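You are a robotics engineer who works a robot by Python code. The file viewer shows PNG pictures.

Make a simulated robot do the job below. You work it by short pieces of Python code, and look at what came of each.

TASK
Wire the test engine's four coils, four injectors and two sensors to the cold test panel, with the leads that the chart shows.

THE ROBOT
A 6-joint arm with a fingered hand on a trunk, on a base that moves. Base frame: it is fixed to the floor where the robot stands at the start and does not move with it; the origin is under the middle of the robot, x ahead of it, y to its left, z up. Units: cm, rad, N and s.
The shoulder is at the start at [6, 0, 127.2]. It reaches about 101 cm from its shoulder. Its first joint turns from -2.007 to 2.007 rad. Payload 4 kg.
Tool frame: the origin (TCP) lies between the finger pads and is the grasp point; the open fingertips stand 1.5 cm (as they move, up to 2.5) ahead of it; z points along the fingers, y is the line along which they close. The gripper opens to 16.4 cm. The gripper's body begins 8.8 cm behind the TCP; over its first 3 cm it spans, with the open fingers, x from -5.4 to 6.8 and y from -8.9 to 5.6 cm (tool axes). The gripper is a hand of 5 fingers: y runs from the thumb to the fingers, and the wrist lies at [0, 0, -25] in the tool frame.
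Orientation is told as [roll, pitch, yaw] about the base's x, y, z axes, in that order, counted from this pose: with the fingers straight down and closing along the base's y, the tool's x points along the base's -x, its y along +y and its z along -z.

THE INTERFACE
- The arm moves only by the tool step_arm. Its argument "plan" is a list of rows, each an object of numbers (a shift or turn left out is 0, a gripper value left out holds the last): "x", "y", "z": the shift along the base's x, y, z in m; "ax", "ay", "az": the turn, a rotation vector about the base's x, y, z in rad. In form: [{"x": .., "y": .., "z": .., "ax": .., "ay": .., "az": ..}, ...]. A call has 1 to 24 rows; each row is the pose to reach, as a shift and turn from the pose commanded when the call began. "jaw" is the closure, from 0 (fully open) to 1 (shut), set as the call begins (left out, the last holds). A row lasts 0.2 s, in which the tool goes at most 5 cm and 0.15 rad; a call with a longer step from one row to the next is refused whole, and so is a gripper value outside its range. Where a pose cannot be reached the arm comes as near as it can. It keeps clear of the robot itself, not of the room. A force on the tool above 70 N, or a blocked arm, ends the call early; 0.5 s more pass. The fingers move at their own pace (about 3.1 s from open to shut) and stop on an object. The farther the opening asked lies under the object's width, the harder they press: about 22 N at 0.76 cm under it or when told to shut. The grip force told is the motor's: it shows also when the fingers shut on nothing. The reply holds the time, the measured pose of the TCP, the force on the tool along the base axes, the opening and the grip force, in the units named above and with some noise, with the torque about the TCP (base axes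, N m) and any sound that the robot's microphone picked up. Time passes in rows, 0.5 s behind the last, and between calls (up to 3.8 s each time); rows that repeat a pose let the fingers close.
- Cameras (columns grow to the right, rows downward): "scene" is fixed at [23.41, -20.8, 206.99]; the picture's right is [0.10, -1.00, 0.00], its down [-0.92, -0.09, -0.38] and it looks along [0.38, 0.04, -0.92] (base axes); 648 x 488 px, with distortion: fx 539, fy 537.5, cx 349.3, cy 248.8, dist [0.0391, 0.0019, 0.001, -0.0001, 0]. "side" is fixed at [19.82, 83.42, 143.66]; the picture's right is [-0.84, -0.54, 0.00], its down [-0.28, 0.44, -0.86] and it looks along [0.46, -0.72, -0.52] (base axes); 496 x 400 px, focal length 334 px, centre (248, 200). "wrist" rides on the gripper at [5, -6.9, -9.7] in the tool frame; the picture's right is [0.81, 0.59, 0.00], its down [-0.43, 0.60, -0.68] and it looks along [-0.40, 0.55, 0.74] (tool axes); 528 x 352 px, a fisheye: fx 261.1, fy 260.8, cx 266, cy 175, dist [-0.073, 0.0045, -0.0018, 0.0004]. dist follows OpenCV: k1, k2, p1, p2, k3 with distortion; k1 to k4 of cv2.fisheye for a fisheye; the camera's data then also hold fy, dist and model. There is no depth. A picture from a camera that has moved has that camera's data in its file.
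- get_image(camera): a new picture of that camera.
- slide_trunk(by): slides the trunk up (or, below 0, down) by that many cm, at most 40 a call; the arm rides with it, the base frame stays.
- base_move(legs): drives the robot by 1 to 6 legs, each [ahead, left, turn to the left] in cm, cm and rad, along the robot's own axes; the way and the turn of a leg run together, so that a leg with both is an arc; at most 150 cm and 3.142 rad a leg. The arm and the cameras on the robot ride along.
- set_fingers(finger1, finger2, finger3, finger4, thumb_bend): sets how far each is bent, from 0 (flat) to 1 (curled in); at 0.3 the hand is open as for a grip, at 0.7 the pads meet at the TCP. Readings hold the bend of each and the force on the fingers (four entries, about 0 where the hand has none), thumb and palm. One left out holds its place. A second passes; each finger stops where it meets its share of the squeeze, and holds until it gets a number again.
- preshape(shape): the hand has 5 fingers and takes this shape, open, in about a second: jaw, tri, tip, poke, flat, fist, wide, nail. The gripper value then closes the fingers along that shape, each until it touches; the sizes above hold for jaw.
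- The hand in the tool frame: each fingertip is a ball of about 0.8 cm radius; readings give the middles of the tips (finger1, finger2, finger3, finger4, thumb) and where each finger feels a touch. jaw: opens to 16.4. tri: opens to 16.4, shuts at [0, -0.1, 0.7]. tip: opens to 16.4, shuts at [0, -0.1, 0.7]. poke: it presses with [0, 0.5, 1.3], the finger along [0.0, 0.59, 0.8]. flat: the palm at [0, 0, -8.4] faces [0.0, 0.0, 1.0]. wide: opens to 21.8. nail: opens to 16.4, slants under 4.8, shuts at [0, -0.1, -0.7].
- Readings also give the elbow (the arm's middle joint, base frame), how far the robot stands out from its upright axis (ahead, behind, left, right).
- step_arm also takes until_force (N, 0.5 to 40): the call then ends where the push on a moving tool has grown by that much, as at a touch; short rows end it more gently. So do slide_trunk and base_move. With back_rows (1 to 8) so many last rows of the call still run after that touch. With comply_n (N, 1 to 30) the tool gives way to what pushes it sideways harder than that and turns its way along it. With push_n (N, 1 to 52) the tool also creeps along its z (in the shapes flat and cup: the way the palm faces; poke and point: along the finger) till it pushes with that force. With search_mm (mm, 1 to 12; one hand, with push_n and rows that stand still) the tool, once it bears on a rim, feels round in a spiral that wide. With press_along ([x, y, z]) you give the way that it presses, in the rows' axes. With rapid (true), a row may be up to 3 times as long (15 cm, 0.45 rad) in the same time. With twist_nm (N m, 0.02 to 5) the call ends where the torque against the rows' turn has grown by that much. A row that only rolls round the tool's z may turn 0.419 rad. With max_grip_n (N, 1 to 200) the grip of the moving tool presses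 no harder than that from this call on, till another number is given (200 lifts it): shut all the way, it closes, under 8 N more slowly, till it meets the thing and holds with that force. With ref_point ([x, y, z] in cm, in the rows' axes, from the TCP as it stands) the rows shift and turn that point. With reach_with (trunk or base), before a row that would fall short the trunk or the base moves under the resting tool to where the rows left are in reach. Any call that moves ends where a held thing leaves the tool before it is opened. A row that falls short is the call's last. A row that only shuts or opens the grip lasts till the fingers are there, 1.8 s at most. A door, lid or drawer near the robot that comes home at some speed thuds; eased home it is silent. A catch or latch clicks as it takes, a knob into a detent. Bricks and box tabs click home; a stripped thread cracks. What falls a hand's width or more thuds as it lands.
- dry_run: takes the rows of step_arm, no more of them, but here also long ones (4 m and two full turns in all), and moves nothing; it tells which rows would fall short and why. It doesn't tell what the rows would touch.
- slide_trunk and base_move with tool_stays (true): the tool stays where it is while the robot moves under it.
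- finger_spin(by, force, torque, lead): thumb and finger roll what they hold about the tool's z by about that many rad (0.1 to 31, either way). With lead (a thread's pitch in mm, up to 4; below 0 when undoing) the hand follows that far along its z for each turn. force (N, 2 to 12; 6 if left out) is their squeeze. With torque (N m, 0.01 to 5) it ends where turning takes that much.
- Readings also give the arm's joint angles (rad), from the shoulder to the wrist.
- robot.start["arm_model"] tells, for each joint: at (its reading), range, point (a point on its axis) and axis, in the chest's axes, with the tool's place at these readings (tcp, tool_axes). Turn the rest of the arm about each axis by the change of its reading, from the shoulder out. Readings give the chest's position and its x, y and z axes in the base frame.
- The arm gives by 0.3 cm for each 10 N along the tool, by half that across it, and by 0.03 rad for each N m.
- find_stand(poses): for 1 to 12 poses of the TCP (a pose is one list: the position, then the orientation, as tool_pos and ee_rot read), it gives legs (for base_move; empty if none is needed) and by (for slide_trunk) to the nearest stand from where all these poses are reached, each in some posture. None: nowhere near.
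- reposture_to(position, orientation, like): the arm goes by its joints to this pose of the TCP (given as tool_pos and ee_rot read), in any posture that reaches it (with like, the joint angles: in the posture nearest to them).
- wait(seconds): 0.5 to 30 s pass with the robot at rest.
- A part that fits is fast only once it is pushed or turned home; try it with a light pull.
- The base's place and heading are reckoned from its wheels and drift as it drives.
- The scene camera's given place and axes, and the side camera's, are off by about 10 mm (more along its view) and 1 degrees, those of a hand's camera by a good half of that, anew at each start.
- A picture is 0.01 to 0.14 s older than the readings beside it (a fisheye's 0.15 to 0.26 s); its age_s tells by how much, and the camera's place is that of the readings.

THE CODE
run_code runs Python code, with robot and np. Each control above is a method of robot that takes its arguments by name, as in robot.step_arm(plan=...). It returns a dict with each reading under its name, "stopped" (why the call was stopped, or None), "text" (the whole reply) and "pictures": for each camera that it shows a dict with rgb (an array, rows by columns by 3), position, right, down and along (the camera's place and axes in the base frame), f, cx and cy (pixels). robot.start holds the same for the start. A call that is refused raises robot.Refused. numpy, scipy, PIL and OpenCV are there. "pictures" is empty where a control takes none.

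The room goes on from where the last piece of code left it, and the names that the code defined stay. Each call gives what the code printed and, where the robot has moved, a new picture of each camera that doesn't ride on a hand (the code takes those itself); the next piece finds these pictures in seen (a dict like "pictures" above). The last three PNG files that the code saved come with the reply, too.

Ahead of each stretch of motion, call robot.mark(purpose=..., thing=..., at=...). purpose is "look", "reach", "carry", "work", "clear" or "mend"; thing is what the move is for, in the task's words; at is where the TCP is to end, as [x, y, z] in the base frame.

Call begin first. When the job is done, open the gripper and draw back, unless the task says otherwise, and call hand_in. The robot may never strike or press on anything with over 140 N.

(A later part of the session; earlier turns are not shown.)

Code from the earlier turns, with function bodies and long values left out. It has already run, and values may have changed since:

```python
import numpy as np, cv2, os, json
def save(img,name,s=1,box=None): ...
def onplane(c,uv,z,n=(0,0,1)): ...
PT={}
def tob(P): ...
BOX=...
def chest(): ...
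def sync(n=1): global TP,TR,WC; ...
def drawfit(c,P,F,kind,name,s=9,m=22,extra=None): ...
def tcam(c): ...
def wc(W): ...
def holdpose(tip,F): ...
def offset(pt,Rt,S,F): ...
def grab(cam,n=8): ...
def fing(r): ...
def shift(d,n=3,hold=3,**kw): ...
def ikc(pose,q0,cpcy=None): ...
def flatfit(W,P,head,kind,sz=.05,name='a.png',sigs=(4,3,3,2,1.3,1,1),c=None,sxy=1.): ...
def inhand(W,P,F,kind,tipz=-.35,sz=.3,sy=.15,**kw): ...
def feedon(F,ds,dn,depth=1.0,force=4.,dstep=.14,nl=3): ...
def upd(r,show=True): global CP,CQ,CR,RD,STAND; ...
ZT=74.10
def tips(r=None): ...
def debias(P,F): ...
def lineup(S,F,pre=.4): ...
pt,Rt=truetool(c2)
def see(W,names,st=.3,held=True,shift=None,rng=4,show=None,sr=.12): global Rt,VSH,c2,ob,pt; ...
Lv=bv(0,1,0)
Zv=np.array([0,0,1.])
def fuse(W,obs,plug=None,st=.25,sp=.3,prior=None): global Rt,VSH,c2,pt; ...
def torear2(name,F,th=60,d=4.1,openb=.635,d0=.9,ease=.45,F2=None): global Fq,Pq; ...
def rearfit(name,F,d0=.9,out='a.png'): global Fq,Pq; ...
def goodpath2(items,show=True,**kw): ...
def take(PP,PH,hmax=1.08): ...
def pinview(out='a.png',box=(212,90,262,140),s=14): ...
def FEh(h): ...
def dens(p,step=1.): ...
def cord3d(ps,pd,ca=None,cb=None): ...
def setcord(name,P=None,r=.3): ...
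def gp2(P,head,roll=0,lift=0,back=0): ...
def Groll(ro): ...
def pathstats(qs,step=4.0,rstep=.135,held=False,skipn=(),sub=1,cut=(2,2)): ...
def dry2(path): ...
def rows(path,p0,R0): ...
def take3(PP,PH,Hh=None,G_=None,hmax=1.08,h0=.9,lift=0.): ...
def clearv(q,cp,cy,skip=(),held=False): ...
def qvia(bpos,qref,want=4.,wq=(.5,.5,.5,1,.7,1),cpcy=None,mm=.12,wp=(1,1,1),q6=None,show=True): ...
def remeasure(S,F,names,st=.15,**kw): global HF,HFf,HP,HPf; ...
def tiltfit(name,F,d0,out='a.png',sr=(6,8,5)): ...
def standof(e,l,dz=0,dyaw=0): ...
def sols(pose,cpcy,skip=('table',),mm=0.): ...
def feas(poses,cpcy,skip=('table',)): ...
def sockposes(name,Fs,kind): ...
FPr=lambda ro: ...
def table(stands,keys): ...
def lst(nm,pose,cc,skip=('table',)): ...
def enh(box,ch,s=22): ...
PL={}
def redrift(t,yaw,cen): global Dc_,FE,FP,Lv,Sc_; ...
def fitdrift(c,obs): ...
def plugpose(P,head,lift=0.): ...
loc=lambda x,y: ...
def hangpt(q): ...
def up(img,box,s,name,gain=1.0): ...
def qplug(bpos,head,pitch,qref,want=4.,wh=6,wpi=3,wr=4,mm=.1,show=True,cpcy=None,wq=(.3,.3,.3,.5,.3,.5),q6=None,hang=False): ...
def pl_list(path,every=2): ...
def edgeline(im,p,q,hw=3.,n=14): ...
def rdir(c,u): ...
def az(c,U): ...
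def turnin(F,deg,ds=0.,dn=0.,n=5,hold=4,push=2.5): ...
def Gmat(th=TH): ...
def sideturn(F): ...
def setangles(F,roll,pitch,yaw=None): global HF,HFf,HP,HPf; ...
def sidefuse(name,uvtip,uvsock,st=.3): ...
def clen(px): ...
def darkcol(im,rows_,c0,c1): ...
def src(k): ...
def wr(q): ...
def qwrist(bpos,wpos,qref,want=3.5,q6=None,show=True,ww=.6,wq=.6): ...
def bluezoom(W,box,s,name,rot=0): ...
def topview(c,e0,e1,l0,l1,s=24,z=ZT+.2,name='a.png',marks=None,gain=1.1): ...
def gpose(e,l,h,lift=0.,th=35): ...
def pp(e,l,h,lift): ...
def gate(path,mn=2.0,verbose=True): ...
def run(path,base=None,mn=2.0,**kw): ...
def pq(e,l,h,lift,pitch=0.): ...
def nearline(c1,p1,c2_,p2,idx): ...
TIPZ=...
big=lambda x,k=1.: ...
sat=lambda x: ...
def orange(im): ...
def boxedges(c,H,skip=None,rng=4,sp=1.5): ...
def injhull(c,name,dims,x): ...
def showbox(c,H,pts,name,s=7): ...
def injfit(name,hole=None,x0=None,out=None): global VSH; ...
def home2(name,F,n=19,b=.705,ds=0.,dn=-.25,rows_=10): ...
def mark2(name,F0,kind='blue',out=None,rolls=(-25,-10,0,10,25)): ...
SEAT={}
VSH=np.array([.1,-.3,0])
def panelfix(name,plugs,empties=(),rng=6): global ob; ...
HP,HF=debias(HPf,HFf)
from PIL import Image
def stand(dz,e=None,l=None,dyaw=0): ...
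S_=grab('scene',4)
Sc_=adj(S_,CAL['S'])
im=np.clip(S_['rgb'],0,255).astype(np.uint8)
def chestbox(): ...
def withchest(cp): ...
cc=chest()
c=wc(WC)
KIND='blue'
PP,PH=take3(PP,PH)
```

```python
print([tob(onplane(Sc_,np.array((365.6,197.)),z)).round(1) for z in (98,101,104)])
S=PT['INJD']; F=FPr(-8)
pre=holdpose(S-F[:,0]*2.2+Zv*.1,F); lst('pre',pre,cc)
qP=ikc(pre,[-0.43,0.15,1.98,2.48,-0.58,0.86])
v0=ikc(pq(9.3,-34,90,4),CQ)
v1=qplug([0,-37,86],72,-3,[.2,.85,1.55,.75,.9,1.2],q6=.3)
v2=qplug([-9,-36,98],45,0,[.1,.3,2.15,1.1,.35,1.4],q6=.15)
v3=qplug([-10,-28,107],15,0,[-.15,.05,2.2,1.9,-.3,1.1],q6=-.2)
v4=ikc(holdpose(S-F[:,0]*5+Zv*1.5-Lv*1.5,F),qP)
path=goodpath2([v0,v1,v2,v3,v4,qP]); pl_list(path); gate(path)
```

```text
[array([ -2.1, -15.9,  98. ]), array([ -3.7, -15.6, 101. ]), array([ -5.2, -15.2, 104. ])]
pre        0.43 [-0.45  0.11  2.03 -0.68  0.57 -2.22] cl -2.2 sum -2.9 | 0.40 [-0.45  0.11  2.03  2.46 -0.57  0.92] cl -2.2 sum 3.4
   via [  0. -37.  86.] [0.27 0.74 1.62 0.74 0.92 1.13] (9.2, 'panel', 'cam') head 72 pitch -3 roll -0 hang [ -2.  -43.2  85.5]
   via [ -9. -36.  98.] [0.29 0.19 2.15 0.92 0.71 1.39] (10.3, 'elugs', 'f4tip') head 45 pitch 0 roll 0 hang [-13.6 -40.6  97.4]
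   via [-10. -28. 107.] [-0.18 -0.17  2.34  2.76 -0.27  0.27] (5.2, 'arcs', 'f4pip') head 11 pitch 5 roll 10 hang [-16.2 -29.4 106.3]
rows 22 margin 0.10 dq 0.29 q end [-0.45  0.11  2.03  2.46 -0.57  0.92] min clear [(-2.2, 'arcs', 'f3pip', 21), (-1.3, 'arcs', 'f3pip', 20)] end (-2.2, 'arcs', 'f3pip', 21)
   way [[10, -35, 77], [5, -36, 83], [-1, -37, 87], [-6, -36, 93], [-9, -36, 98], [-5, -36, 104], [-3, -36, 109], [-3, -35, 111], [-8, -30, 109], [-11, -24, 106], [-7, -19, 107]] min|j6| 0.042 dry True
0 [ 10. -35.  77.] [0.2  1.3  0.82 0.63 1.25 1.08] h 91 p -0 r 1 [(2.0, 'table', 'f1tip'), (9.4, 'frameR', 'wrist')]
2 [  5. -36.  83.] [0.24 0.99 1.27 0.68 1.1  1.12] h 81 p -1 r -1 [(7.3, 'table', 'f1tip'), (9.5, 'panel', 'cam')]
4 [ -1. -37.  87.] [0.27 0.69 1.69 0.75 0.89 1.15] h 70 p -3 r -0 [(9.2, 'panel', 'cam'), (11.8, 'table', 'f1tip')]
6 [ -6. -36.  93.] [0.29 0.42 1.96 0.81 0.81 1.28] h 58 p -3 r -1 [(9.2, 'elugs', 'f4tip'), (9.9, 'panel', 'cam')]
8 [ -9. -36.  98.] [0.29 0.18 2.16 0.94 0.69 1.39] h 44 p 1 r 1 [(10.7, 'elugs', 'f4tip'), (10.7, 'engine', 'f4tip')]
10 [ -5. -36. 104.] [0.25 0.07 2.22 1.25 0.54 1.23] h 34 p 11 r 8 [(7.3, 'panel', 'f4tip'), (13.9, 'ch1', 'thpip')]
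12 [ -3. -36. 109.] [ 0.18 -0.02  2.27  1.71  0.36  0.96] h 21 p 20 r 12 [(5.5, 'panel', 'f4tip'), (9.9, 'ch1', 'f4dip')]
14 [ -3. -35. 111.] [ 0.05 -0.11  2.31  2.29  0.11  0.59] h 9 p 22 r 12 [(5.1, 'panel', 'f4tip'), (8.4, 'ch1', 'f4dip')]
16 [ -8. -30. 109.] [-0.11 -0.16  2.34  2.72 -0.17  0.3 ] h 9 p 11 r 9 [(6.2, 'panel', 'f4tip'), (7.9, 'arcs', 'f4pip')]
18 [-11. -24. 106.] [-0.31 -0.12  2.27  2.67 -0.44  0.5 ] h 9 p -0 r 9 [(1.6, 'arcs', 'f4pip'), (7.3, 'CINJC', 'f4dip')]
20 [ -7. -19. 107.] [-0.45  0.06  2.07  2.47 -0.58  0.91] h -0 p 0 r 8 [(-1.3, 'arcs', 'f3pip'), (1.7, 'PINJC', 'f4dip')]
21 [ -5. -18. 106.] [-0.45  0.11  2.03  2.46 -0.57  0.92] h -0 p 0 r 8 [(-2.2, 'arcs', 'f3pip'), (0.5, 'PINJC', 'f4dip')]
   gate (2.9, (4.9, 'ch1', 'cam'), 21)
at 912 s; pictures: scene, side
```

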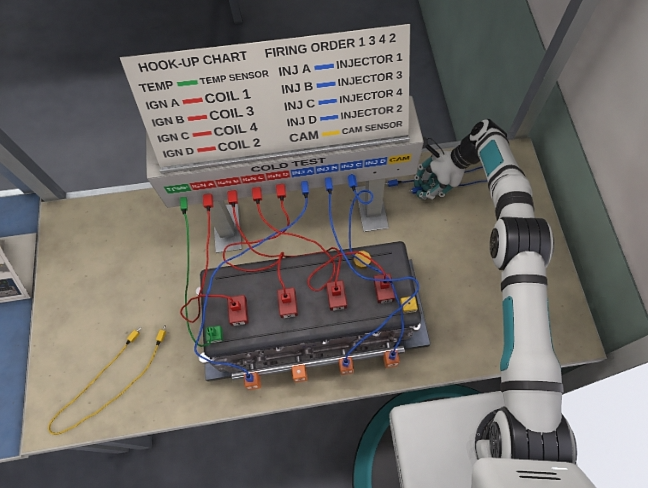

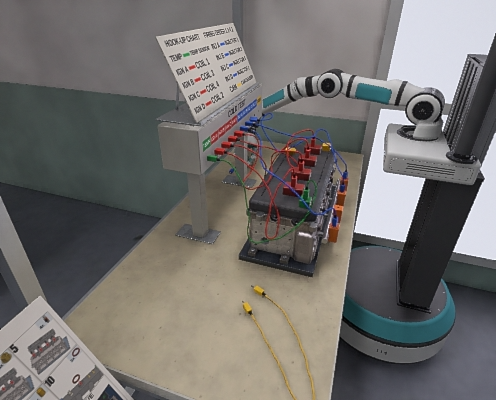

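```python
v1=qplug([1,-37,86],72,-3,[.2,.85,1.55,.75,.9,1.2],q6=.3)
v2=qplug([-6,-36,97],45,3,[.1,.3,2.15,1.1,.35,1.4],q6=.15)
v3=qvia([-9,-29,106.5],[-.05,.02,2.2,1.75,.05,1.15],wq=(.3,.3,.3,1.5,3,1.5))
v4=ikc(holdpose(S-F[:,0]*4.5+Zv*1.5-Lv*2,F),qP); print(v4)
path=goodpath2([v0,v1,v2,v3,v4,qP]); pl_list(path,1); gate(path)
```

```text
via [  1. -37.  86.] [0.26 0.77 1.58 0.73 0.93 1.15] (9.2, 'panel', 'cam') head 72 pitch -3 roll -0 hang [ -1.  -43.2  85.5]
   via [ -6. -36.  97.] [0.29 0.28 2.08 1.   0.71 1.32] (9.5, 'panel', 'f4tip') head 45 pitch 3 roll 0 hang [-10.5 -40.5  96.3]
   via [ -9.  -29.  106.5] [-0.08 -0.17  2.44  1.75  0.05  1.15] (6.2, 'arcs', 'f4pip') plug dir [0.92 0.29 0.26] from i1 55
[-0.43  0.02  2.11  2.5  -0.58  0.87]
rows 19 margin 0.13 dq 0.25 q end [-0.45  0.11  2.03  2.46 -0.57  0.92] min clear [(-2.2, 'arcs', 'f3pip', 18), (-1.3, 'arcs', 'f3pip', 17)] end (-2.2, 'arcs', 'f3pip', 18)
   way [[10, -34, 77], [6, -36, 83], [0, -37, 87], [-4, -36, 92], [-6, -36, 98], [-7, -33, 103], [-9, -29, 106], [-8, -28, 107], [-8, -22, 107], [-5, -18, 106]] min|j6| 0.070 dry True
0 [ 10. -34.  77.] [0.2  1.3  0.82 0.63 1.25 1.08] h 92 p -0 r 1 [(1.9, 'table', 'f1tip'), (9.4, 'frameR', 'wrist')]
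1 [  9. -35.  80.] [0.22 1.18 0.97 0.64 1.23 1.11] h 88 p 0 r -1 [(5.0, 'table', 'f1tip'), (9.7, 'frameR', 'wrist')]
2 [  6. -36.  83.] [0.24 1.02 1.22 0.67 1.12 1.13] h 82 p -1 r -1 [(7.2, 'table', 'f1tip'), (9.4, 'panel', 'cam')]
3 [  3. -37.  84.] [0.26 0.86 1.46 0.7  0.99 1.14] h 76 p -3 r -1 [(8.9, 'table', 'f1tip'), (9.5, 'panel', 'cam')]
4 [  0. -37.  87.] [0.27 0.72 1.64 0.74 0.9  1.17] h 70 p -3 r -0 [(9.3, 'panel', 'cam'), (11.5, 'table', 'f1tip')]
5 [ -2. -37.  90.] [0.28 0.59 1.78 0.8  0.85 1.21] h 63 p -2 r -0 [(9.8, 'panel', 'cam'), (11.3, 'elugs', 'f4dip')]
6 [ -4. -36.  92.] [0.28 0.47 1.91 0.86 0.81 1.27] h 56 p -1 r -1 [(9.6, 'panel', 'thpip'), (10.2, 'elugs', 'f4dip')]
7 [ -5. -36.  95.] [0.29 0.36 2.01 0.94 0.76 1.31] h 49 p 1 r -1 [(9.4, 'panel', 'thpip'), (10.1, 'elugs', 'f4tip')]
8 [ -6. -36.  98.] [0.29 0.25 2.11 1.04 0.68 1.32] h 43 p 4 r 1 [(9.2, 'panel', 'f4tip'), (10.9, 'elugs', 'f4tip')]
9 [ -7. -35. 101.] [0.24 0.13 2.21 1.16 0.58 1.3 ] h 37 p 7 r 4 [(7.7, 'panel', 'f4tip'), (11.3, 'engine', 'f4tip')]
10 [ -7. -33. 103.] [0.17 0.01 2.3  1.31 0.45 1.27] h 32 p 10 r 7 [(6.8, 'panel', 'f4tip'), (10.7, 'arcs', 'f4pip')]
11 [ -8. -31. 106.] [ 0.06 -0.1   2.38  1.49  0.28  1.22] h 25 p 13 r 10 [(6.7, 'panel', 'f1tip'), (8.3, 'arcs', 'f4pip')]
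12 [ -9. -29. 106.] [-0.05 -0.16  2.43  1.69  0.1   1.16] h 18 p 15 r 11 [(6.6, 'arcs', 'f4pip'), (7.0, 'panel', 'f1tip')]
13 [ -9. -29. 106.] [-0.15 -0.16  2.42  1.89 -0.07  1.11] h 11 p 13 r 10 [(5.7, 'arcs', 'f4pip'), (7.0, 'panel', 'f1tip')]
14 [ -8. -28. 107.] [-0.23 -0.13  2.35  2.1  -0.25  1.03] h 5 p 10 r 10 [(4.6, 'arcs', 'f4pip'), (6.5, 'panel', 'f4tip')]
15 [ -8. -25. 107.] [-0.33 -0.08  2.26  2.31 -0.42  0.94] h 1 p 6 r 9 [(2.6, 'arcs', 'f4pip'), (6.4, 'panel', 'f4tip')]
16 [ -8. -22. 107.] [-0.4  -0.02  2.15  2.47 -0.56  0.88] h -1 p 1 r 8 [(-0.3, 'arcs', 'f4dip'), (4.6, 'PINJC', 'f4dip')]
17 [ -6. -19. 107.] [-0.44  0.06  2.06  2.49 -0.58  0.89] h 0 p -0 r 8 [(-1.3, 'arcs', 'f3pip'), (1.6, 'PINJC', 'f4dip')]
18 [ -5. -18. 106.] [-0.45  0.11  2.03  2.46 -0.57  0.92] h -0 p 0 r 8 [(-2.2, 'arcs', 'f3pip'), (0.5, 'PINJC', 'f4dip')]
   gate (2.9, (4.9, 'ch1', 'cam'), 18)
at 912 s; pictures: scene, side
```

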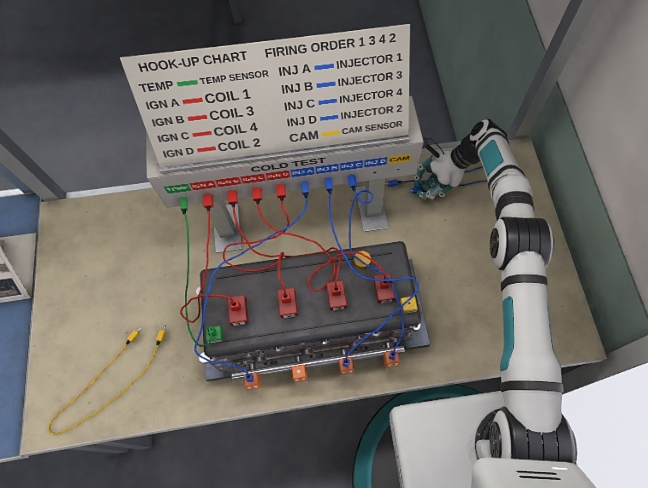

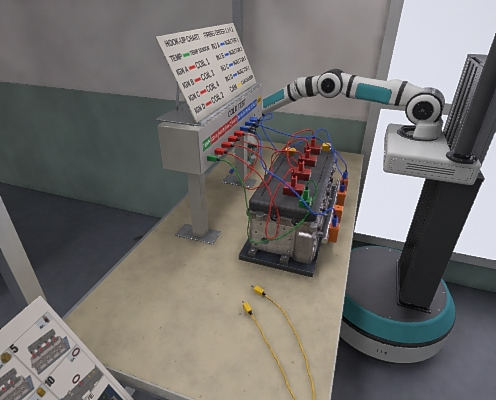

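```python
robot.mark(purpose='carry',thing='blue plug to panel socket INJ D',at=[float(x) for x in holdpose(S,F)[0]])
r=run(path); fing(r); sync(8)
HPf,HFf=inhand(WC,HP,HF,KIND,tipz=TIPZ,sz=.12,sr=(4,4,5))[:2]; HP,HF=debias(HPf,HFf)
drawfit(tcam(WC),HPf,HFf,KIND,'a.png',8); save(WC['rgb'],'c.png',2)
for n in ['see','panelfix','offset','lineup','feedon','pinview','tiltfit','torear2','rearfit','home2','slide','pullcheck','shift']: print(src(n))
print(VSH, list(SEAT))
```

```text
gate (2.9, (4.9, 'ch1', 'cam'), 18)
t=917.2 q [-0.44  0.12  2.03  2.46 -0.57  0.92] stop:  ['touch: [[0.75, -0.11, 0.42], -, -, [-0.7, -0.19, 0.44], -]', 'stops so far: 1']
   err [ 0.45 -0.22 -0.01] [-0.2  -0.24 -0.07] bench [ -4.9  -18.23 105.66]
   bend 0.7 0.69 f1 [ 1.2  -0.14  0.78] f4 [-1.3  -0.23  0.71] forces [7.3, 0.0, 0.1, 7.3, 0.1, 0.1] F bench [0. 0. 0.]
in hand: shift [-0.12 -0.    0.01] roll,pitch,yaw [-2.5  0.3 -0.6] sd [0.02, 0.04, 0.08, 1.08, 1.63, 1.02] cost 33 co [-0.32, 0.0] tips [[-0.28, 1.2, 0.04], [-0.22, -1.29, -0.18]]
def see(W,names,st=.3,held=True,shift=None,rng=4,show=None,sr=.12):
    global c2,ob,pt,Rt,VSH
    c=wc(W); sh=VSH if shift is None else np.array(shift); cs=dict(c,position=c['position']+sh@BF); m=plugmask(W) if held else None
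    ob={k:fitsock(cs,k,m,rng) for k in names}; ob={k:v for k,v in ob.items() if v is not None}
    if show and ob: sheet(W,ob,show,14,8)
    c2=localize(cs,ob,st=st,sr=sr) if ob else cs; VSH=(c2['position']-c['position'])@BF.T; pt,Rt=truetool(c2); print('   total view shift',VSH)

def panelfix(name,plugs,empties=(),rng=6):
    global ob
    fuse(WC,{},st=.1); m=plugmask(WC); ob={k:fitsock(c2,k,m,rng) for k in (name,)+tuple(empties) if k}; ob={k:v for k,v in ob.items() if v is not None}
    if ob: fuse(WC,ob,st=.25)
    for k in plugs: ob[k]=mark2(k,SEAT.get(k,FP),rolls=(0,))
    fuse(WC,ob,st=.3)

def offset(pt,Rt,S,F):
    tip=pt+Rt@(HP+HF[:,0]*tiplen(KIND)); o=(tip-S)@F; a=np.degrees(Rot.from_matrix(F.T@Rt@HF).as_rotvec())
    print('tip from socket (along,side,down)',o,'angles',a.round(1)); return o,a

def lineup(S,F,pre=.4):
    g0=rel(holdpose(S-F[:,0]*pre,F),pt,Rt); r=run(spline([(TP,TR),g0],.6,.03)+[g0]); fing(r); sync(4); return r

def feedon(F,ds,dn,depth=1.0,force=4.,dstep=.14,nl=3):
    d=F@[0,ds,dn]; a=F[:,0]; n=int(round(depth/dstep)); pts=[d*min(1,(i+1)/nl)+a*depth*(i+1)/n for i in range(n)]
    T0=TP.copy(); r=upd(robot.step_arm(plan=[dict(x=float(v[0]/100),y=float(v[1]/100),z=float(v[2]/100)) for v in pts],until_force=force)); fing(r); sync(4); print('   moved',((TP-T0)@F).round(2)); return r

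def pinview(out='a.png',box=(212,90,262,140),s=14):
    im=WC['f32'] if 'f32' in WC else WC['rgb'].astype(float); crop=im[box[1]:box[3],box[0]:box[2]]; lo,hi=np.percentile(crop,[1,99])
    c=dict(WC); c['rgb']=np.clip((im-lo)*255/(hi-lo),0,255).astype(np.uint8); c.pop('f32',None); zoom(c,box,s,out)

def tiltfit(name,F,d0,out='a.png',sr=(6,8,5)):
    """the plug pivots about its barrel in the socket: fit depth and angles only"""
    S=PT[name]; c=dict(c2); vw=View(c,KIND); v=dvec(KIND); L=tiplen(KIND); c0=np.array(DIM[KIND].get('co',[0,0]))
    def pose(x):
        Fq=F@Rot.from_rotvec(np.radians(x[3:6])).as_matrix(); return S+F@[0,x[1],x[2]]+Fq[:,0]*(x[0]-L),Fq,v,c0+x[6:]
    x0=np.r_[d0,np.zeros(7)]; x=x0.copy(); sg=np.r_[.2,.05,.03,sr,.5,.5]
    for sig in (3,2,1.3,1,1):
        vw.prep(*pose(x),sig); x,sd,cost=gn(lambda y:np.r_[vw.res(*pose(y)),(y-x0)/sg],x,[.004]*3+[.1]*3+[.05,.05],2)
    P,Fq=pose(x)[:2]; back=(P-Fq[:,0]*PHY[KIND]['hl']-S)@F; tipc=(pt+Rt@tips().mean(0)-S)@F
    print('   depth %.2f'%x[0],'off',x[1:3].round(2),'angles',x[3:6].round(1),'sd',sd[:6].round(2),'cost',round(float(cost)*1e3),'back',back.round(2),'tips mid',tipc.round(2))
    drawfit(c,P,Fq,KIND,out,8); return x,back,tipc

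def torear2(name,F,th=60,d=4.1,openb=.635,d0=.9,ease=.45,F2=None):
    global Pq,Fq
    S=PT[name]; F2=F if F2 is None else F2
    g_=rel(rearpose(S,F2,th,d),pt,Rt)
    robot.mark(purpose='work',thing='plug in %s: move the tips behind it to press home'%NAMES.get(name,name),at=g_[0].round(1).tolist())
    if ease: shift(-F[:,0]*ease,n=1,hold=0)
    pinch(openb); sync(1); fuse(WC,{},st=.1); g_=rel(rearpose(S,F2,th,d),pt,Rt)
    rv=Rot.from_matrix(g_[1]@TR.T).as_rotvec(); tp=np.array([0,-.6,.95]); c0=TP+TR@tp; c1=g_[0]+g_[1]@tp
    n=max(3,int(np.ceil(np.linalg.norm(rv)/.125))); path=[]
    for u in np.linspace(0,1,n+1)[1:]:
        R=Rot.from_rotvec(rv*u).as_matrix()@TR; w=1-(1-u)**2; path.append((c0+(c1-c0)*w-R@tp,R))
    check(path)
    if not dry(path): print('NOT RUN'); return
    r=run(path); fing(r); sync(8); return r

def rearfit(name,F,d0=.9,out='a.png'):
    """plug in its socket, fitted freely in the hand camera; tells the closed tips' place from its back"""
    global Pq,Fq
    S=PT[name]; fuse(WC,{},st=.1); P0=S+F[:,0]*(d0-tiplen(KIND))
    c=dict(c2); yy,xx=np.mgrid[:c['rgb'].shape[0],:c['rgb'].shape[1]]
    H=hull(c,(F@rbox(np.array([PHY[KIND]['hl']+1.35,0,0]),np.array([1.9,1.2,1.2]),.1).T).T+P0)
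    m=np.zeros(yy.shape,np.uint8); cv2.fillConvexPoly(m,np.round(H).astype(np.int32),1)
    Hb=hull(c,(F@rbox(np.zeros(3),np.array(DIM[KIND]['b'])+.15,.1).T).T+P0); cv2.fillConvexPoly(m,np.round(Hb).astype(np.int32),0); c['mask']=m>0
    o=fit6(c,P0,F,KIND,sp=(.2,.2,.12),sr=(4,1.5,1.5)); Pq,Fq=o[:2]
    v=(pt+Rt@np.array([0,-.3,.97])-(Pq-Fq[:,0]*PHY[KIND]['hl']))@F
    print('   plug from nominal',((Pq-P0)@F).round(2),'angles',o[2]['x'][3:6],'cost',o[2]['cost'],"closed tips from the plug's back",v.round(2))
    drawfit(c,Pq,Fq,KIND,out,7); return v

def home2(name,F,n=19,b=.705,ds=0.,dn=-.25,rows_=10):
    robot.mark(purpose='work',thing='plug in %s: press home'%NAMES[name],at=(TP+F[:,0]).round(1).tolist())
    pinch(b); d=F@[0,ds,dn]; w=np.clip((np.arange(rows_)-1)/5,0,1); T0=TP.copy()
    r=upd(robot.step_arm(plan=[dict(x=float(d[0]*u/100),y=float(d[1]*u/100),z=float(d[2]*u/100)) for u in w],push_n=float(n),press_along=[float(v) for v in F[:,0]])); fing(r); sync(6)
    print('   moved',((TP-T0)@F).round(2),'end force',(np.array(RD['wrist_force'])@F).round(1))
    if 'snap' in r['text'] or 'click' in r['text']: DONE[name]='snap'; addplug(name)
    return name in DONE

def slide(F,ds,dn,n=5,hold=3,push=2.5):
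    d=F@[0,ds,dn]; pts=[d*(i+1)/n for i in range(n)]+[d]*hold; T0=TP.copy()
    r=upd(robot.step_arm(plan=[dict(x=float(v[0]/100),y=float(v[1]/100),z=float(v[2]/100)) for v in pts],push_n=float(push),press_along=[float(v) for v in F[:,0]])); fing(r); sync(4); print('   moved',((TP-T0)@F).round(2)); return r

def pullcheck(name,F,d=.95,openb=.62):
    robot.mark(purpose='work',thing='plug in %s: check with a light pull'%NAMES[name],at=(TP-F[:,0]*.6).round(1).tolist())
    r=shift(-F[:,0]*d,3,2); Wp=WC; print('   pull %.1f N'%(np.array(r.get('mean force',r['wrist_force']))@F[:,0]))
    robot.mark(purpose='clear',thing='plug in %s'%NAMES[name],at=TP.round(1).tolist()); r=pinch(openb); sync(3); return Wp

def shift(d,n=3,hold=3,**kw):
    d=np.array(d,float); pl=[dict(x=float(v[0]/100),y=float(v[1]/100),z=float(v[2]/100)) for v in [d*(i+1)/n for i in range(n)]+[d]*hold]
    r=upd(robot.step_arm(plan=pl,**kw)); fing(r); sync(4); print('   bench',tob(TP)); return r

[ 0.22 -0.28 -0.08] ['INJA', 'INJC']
at 917 s; pictures: scene, side, a.png, c.png
```

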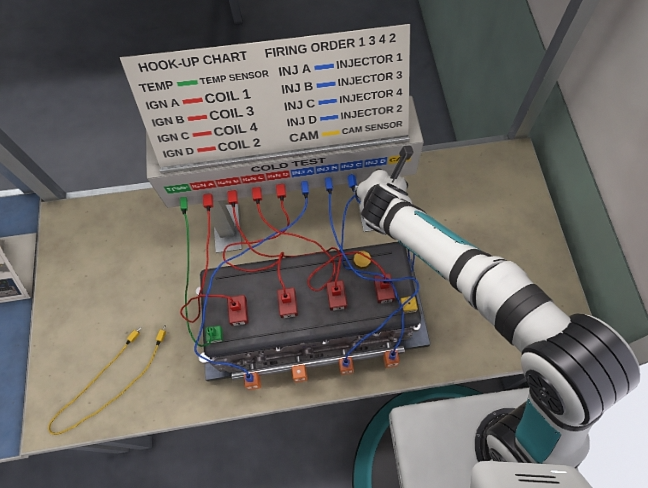

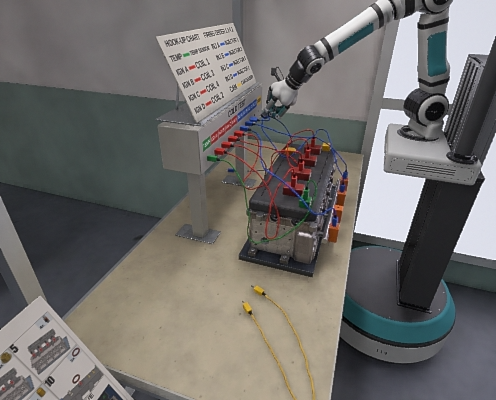

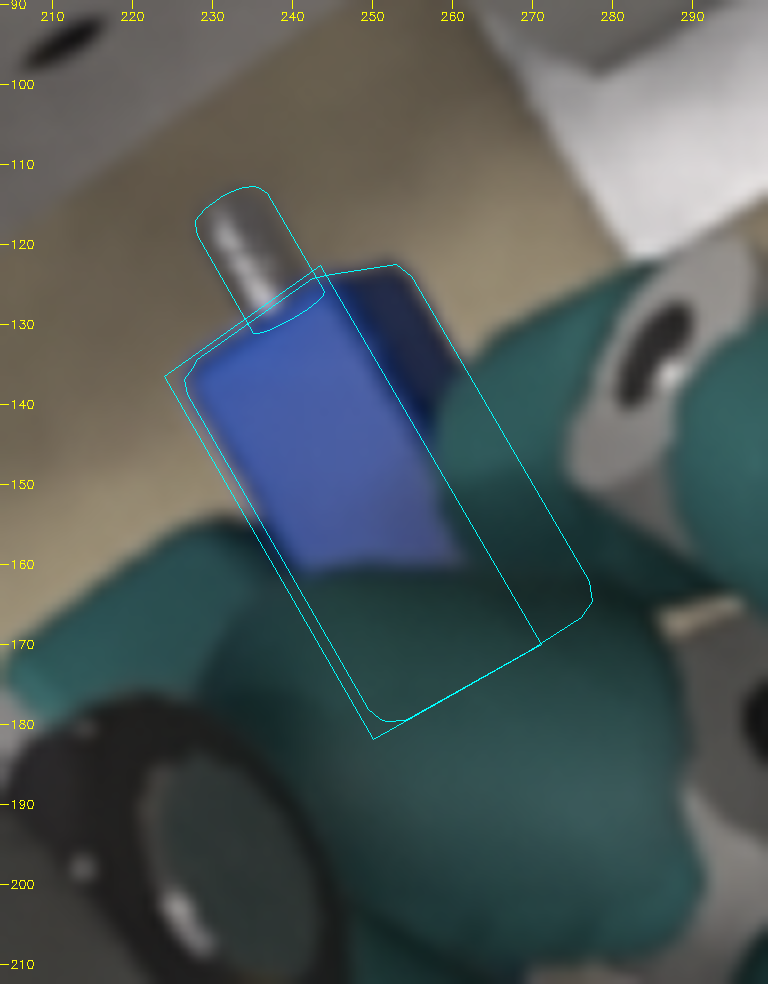

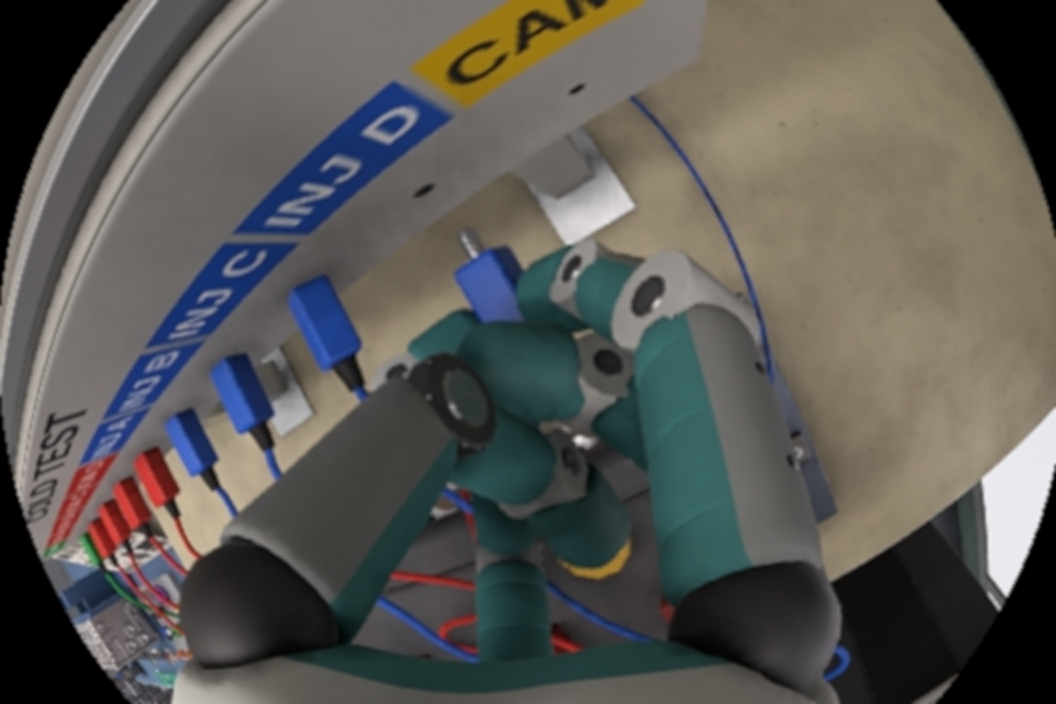

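```python
see(WC,['INJD','CAM'],st=.4,shift=[.2,-.3,0],rng=7,show='b.png')
offset(pt,Rt,S,F)
panelfix('INJD',['INJC'],['CAM']); print(VSH)
offset(pt,Rt,S,F)
```

```text
view shift (bench) [-0.12  0.15  0.05] rot [ 0.   -0.    0.01] sd [0.03 0.04 0.07] res {'INJD': [0.0, 0.0], 'CAM': [-0.0, -0.0]}
   total view shift [ 0.08 -0.15  0.05]
tip from socket (along,side,down) [-1.74  0.5  -0.11] angles [-1.3  0.7  0.7]
   fused view shift [ 0.08 -0.15  0.05] sd [0.1 0.1 0.1] res []
   fused view shift [ 0.08 -0.14  0.05] sd [0.03 0.01 0.06] res [ 0.1  0.1 -0.  -0.1]
   landmark INJC off [-0.04  0.06 -0.03] roll 0 [1.34, 0.89, -0.45] cost 29
   fused view shift [ 0.11 -0.14 -0.  ] sd [0.02 0.01 0.04] res [-0.3  1.2  0.7  0.4 -0.7 -1.7]
[ 0.11 -0.14 -0.  ]
tip from socket (along,side,down) [-1.7   0.49 -0.06] angles [-1.3  0.7  0.7]
at 917 s; pictures: b.png
```

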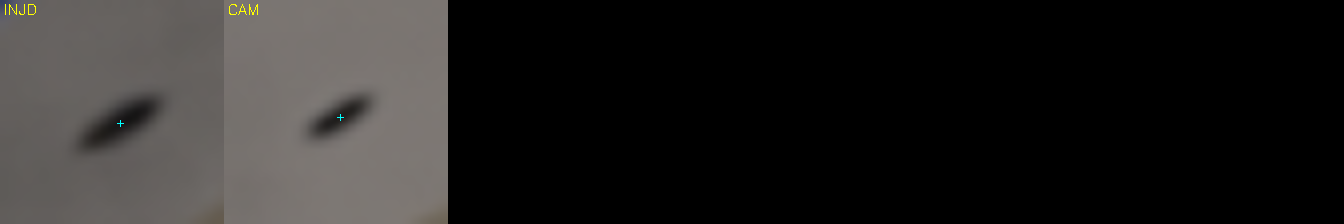

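```python
lineup(S,F,.5); sync(8)
HPf,HFf=inhand(WC,HP,HF,KIND,tipz=TIPZ,sz=.12,sr=(4,4,5))[:2]; HP,HF=debias(HPf,HFf)
panelfix('INJD',['INJC'],['CAM']); print(VSH)
offset(pt,Rt,S,F); pinview(box=(200,85,262,140))
```

```text
gate (1.1, (3.1, 'ch1', 'cam'), 3)
t=918.4 q [-0.43  0.14  1.99  2.52 -0.56  0.86] stop:  ['touch: [[0.71, -0.23, 0.39], -, -, [-0.7, -0.22, 0.44], -]', 'stops so far: 1']
   err [-0.24  0.16 -0.02] [ 0.13 -0.01 -0.01] bench [ -3.88 -17.59 105.55]
   bend 0.7 0.69 f1 [ 1.2  -0.14  0.78] f4 [-1.3  -0.23  0.71] forces [7.2, 0.0, 0.0, 7.3, 0.1, 0.0] F bench [ 0.6  0.8 -0.4]
in hand: shift [-0.12  0.   -0.01] roll,pitch,yaw [-2.8  1.8 -0.3] sd [0.02, 0.04, 0.08, 1.1, 1.47, 1.03] cost 34 co [-0.38, 0.0] tips [[-0.27, 1.19, 0.05], [-0.22, -1.3, -0.18]]
   fused view shift [ 0.11 -0.14 -0.  ] sd [0.1 0.1 0.1] res []
   fused view shift [ 0.07 -0.17 -0.  ] sd [0.02 0.01 0.06] res [ 0.1  0.1 -0.1 -0.1]
   landmark INJC off [-0.07 -0.    0.05] roll 0 [-0.8, -0.26, 1.4] cost 35
   fused view shift [ 0.1  -0.17 -0.05] sd [0.01 0.01 0.03] res [-0.1  1.3  0.7  0.4 -0.8 -1.9]
[ 0.1  -0.17 -0.05]
tip from socket (along,side,down) [-0.71 -0.16 -0.03] angles [-0.1  1.6  0.3]
at 919 s; pictures: scene, side, a.png
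```

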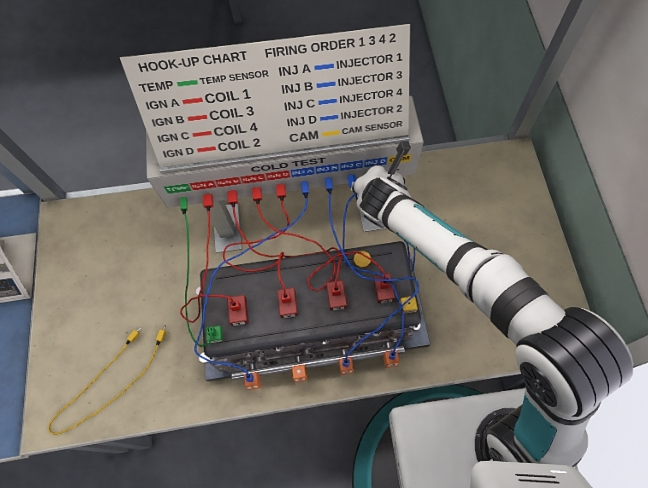

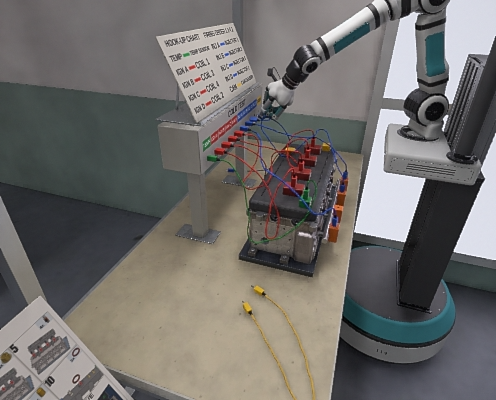

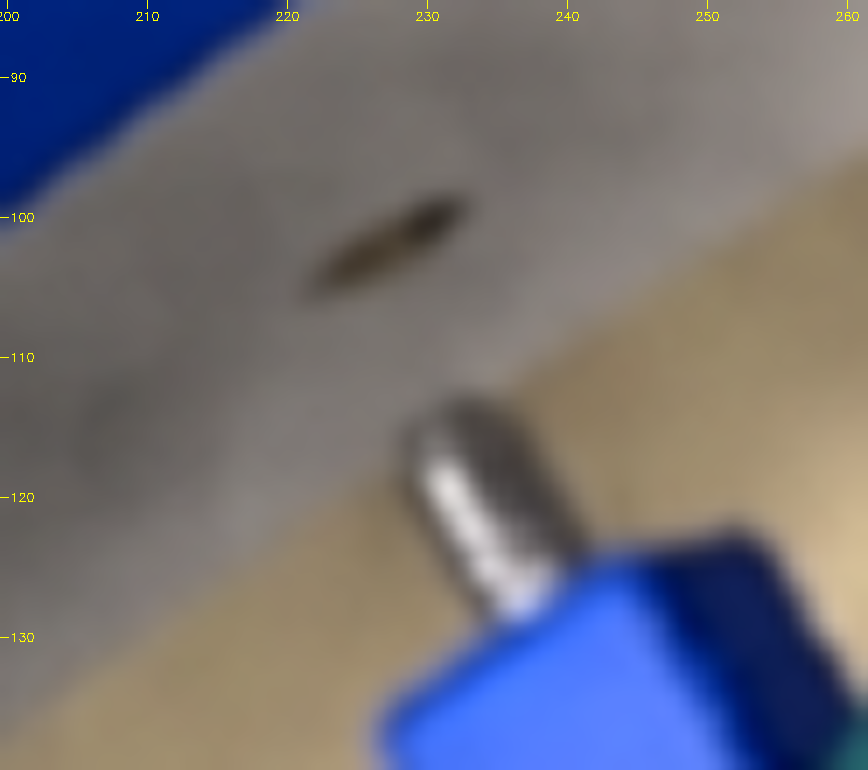

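```python
robot.mark(purpose='work',thing='blue plug into INJ D',at=(TP+F[:,0]*1.6).round(1).tolist())
feedon(F,.15,.03,1.7,4.5,dstep=.16); sync(8); fuse(WC,{},st=.1); offset(pt,Rt,S,F); pinview(box=(200,85,262,140))
```

```text
t=921.5 q [-0.41  0.17  1.96  2.54 -0.56  0.83] stop: stopped in row 11: the force on the tool changed by as much as was asked; t ['touch: [[0.54, 0.02, 0.3], -, -, [-0.91, 0.05, 0.45], -]', 'stops so far: 1']
   bend 0.71 0.7 f1 [1.09 0.01 0.66] f4 [-1.18  0.09  0.61] forces [7.6, 0.0, 0.0, 7.5, 0.0, 0.0] F bench [-2.8 -0.   0.5]
   moved [1.27 0.18 0.07]
   fused view shift [ 0.1  -0.17 -0.05] sd [0.1 0.1 0.1] res []
tip from socket (along,side,down) [0.55 0.03 0.03] angles [-0.3  1.6  0.3]
at 921 s; pictures: scene, side, a.png
```

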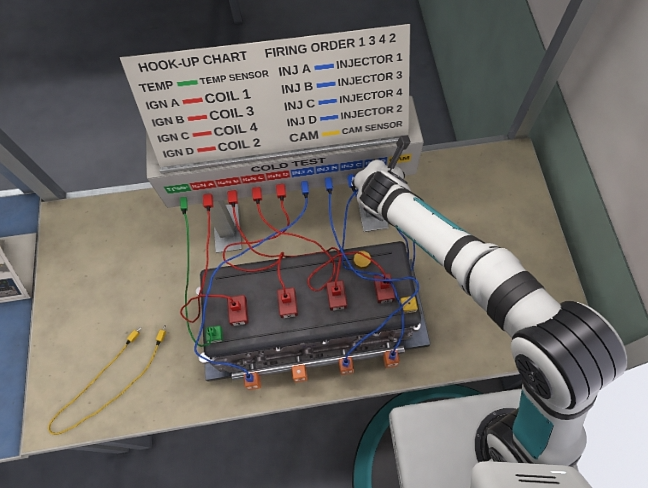

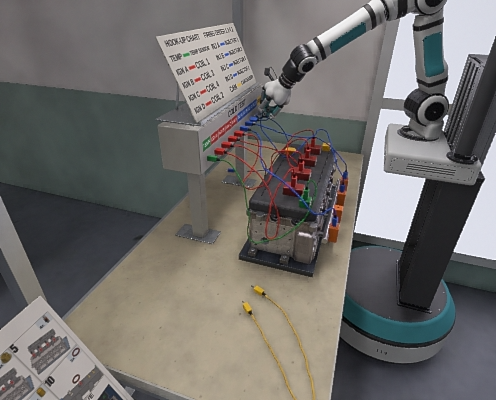

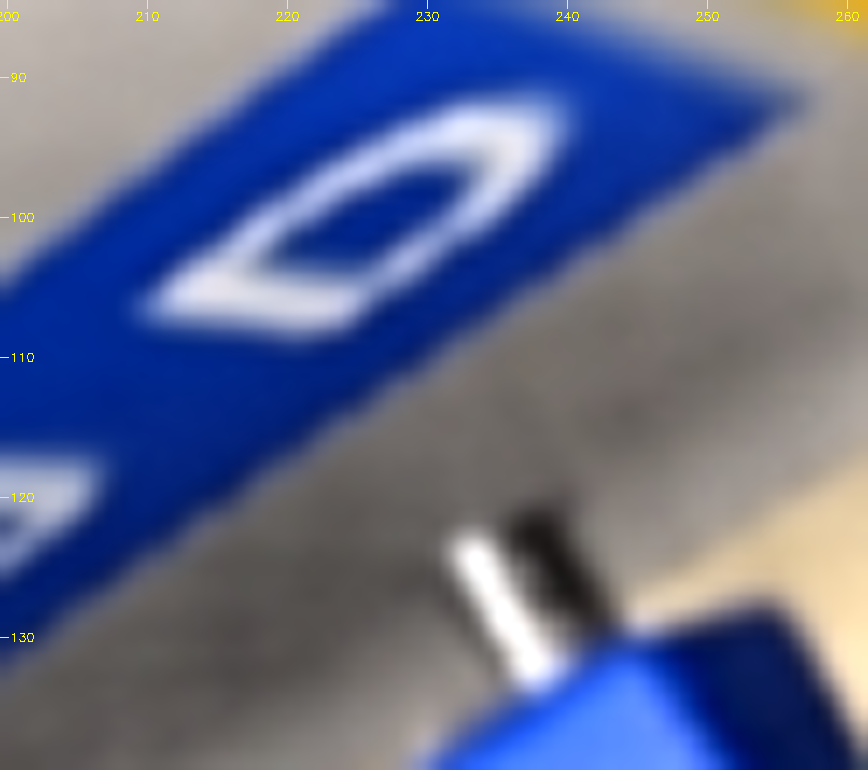

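```python
shift(F@[.6,0,0]); sync(8); fuse(WC,{},st=.1); pinview('b.png',box=(205,95,267,150))
tiltfit('INJD',F,.4)
```

```text
t=922.8 q [-0.41  0.18  1.94  2.55 -0.56  0.82] stop:  ['touch: [[0.5, 0.15, 0.25], -, -, [-0.89, 0.06, 0.37], -]', 'stops so far: 1']
   bend 0.71 0.7 f1 [0.95 0.19 0.46] f4 [-1.22  0.24  0.66] forces [7.7, 0.1, 0.0, 8.0, 0.1, 0.0] F bench [-7.2  0.2  0.4]
   bench [ -2.27 -17.85 105.54]
   fused view shift [ 0.1  -0.17 -0.05] sd [0.1 0.1 0.1] res []
   depth 0.35 off [0.03 0.01] angles [-1.8  3.6  4.2] sd [0.01 0.02 0.03 1.09 1.85 1.35] cost 34 back [-3.18 -0.19  0.21] tips mid [-2.03 -0.08  0.09]
at 923 s; pictures: scene, side, b.png, a.png
```

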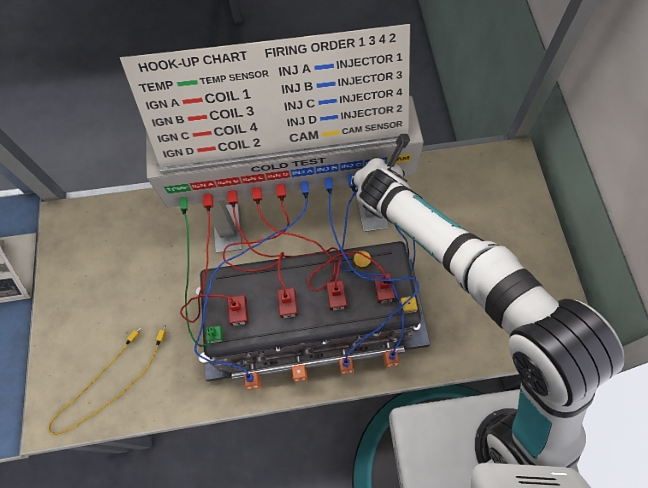

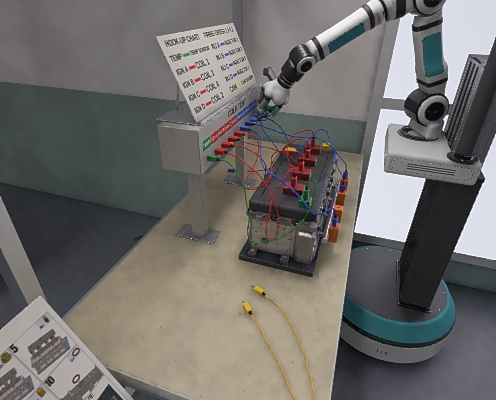

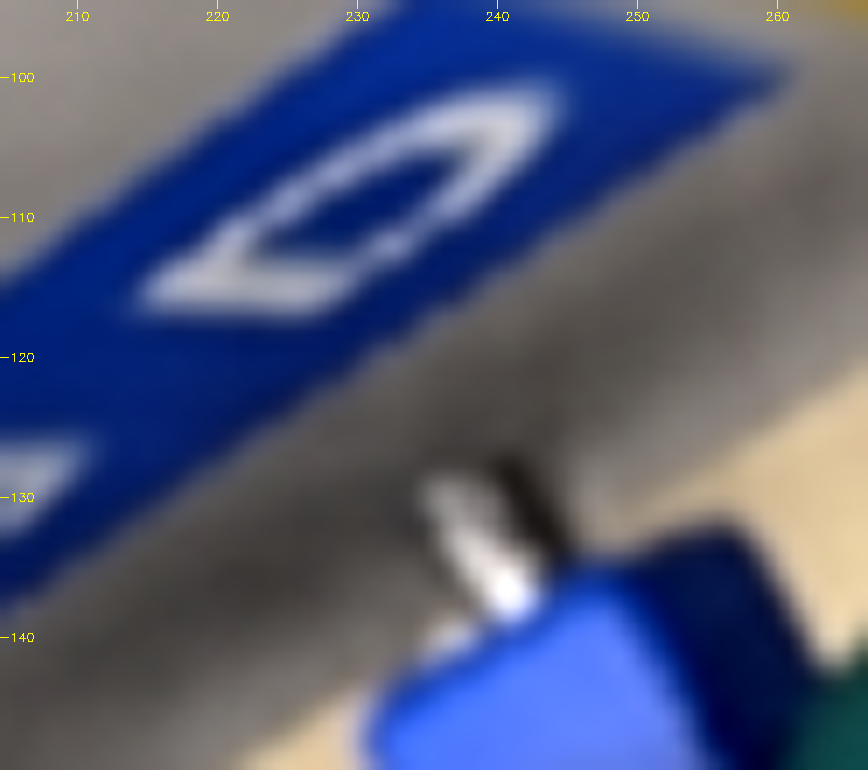

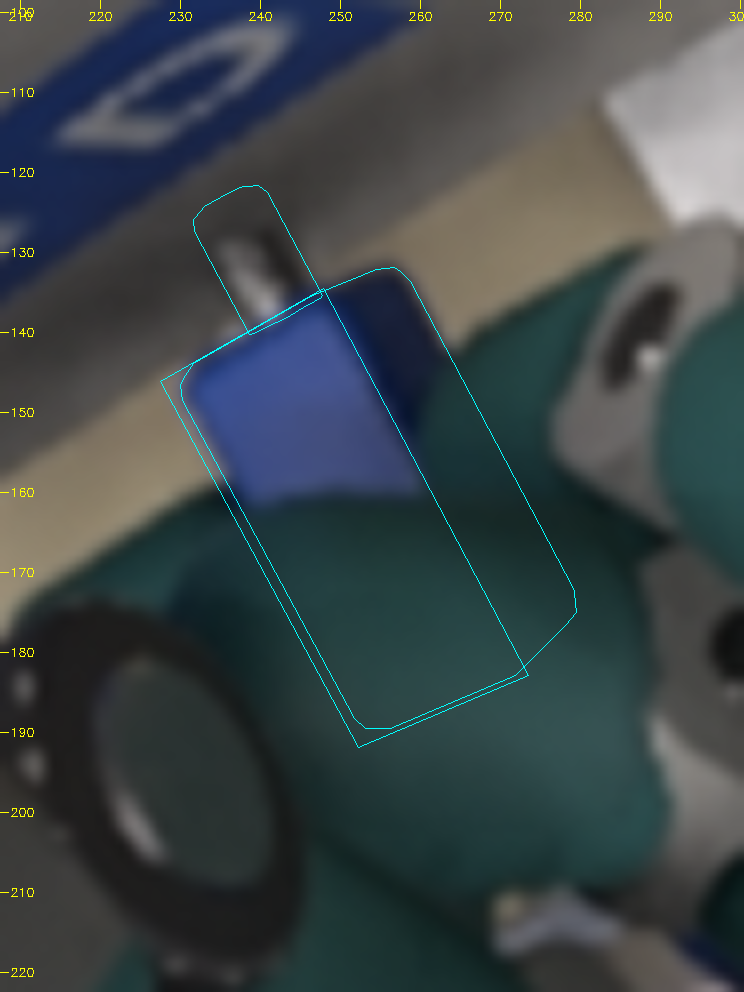

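```python
torear2('INJD',F,th=52,d=4.05,openb=.645,d0=.3,ease=.3)
rearfit('INJD',F,.3); save(WC['rgb'],'c.png',2)
```

```text
t=923.3 q [-0.41  0.18  1.94  2.54 -0.56  0.83] stop:  ['touch: [[0.47, 0.12, 0.26], -, -, [-0.92, 0.06, 0.39], -]', 'stops so far: 1']
   bend 0.71 0.7 f1 [0.95 0.19 0.46] f4 [-1.2   0.08  0.65] forces [8.1, 0.2, 0.0, 8.1, 0.0, 0.0] F bench [-3.3  0.2  0.5]
   bench [ -2.36 -17.81 105.37]
t=924.4 q [-0.41  0.18  1.94  2.54 -0.56  0.82] stop:  ['stops so far: 1']
   bend 0.64 0.64 f1 [ 1.92 -0.6   0.9 ] f4 [-1.96 -0.63  0.85] forces [0.0, 0.0, 0.1, 0.0, 0.1, 0.0] F bench [-1.1 -0.2  0.2]
   fused view shift [ 0.1  -0.17 -0.05] sd [0.1 0.1 0.1] res []
rows 3 margin 0.34 dq 0.35 q end [-0.49  0.08  2.23  1.59 -0.46  1.76] min clear [(-3.2, 'arcs', 'f3pip', 2), (-2.9, 'arcs', 'f3pip', 1)] end (-3.2, 'arcs', 'f3pip', 2)
   gate (2.6, (4.5, 'ch1', 'cam'), 0)
t=925.4 q [-0.5   0.07  2.24  1.61 -0.46  1.74] stop:  ['stops so far: 1']
   err [-0.07 -0.2  -0.  ] [-0.06  0.19 -0.31] bench [ -5.29 -17.96 105.39]
   bend 0.64 0.64 f1 [ 1.92 -0.6   0.9 ] f4 [-1.93 -0.64  0.87] forces [0.1, 0.0, 0.1, 0.0, 0.0, 0.0] F bench [ 0.6 -1.   0.1]
   fused view shift [ 0.1  -0.17 -0.05] sd [0.1 0.1 0.1] res []
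   plug from nominal [ 0.07 -0.15 -0.02] angles [-0.01, 3.58, 1.12] cost 24 closed tips from the plug's back [-1.06  0.36 -0.02]
at 925 s; pictures: scene, side, a.png, c.png
```

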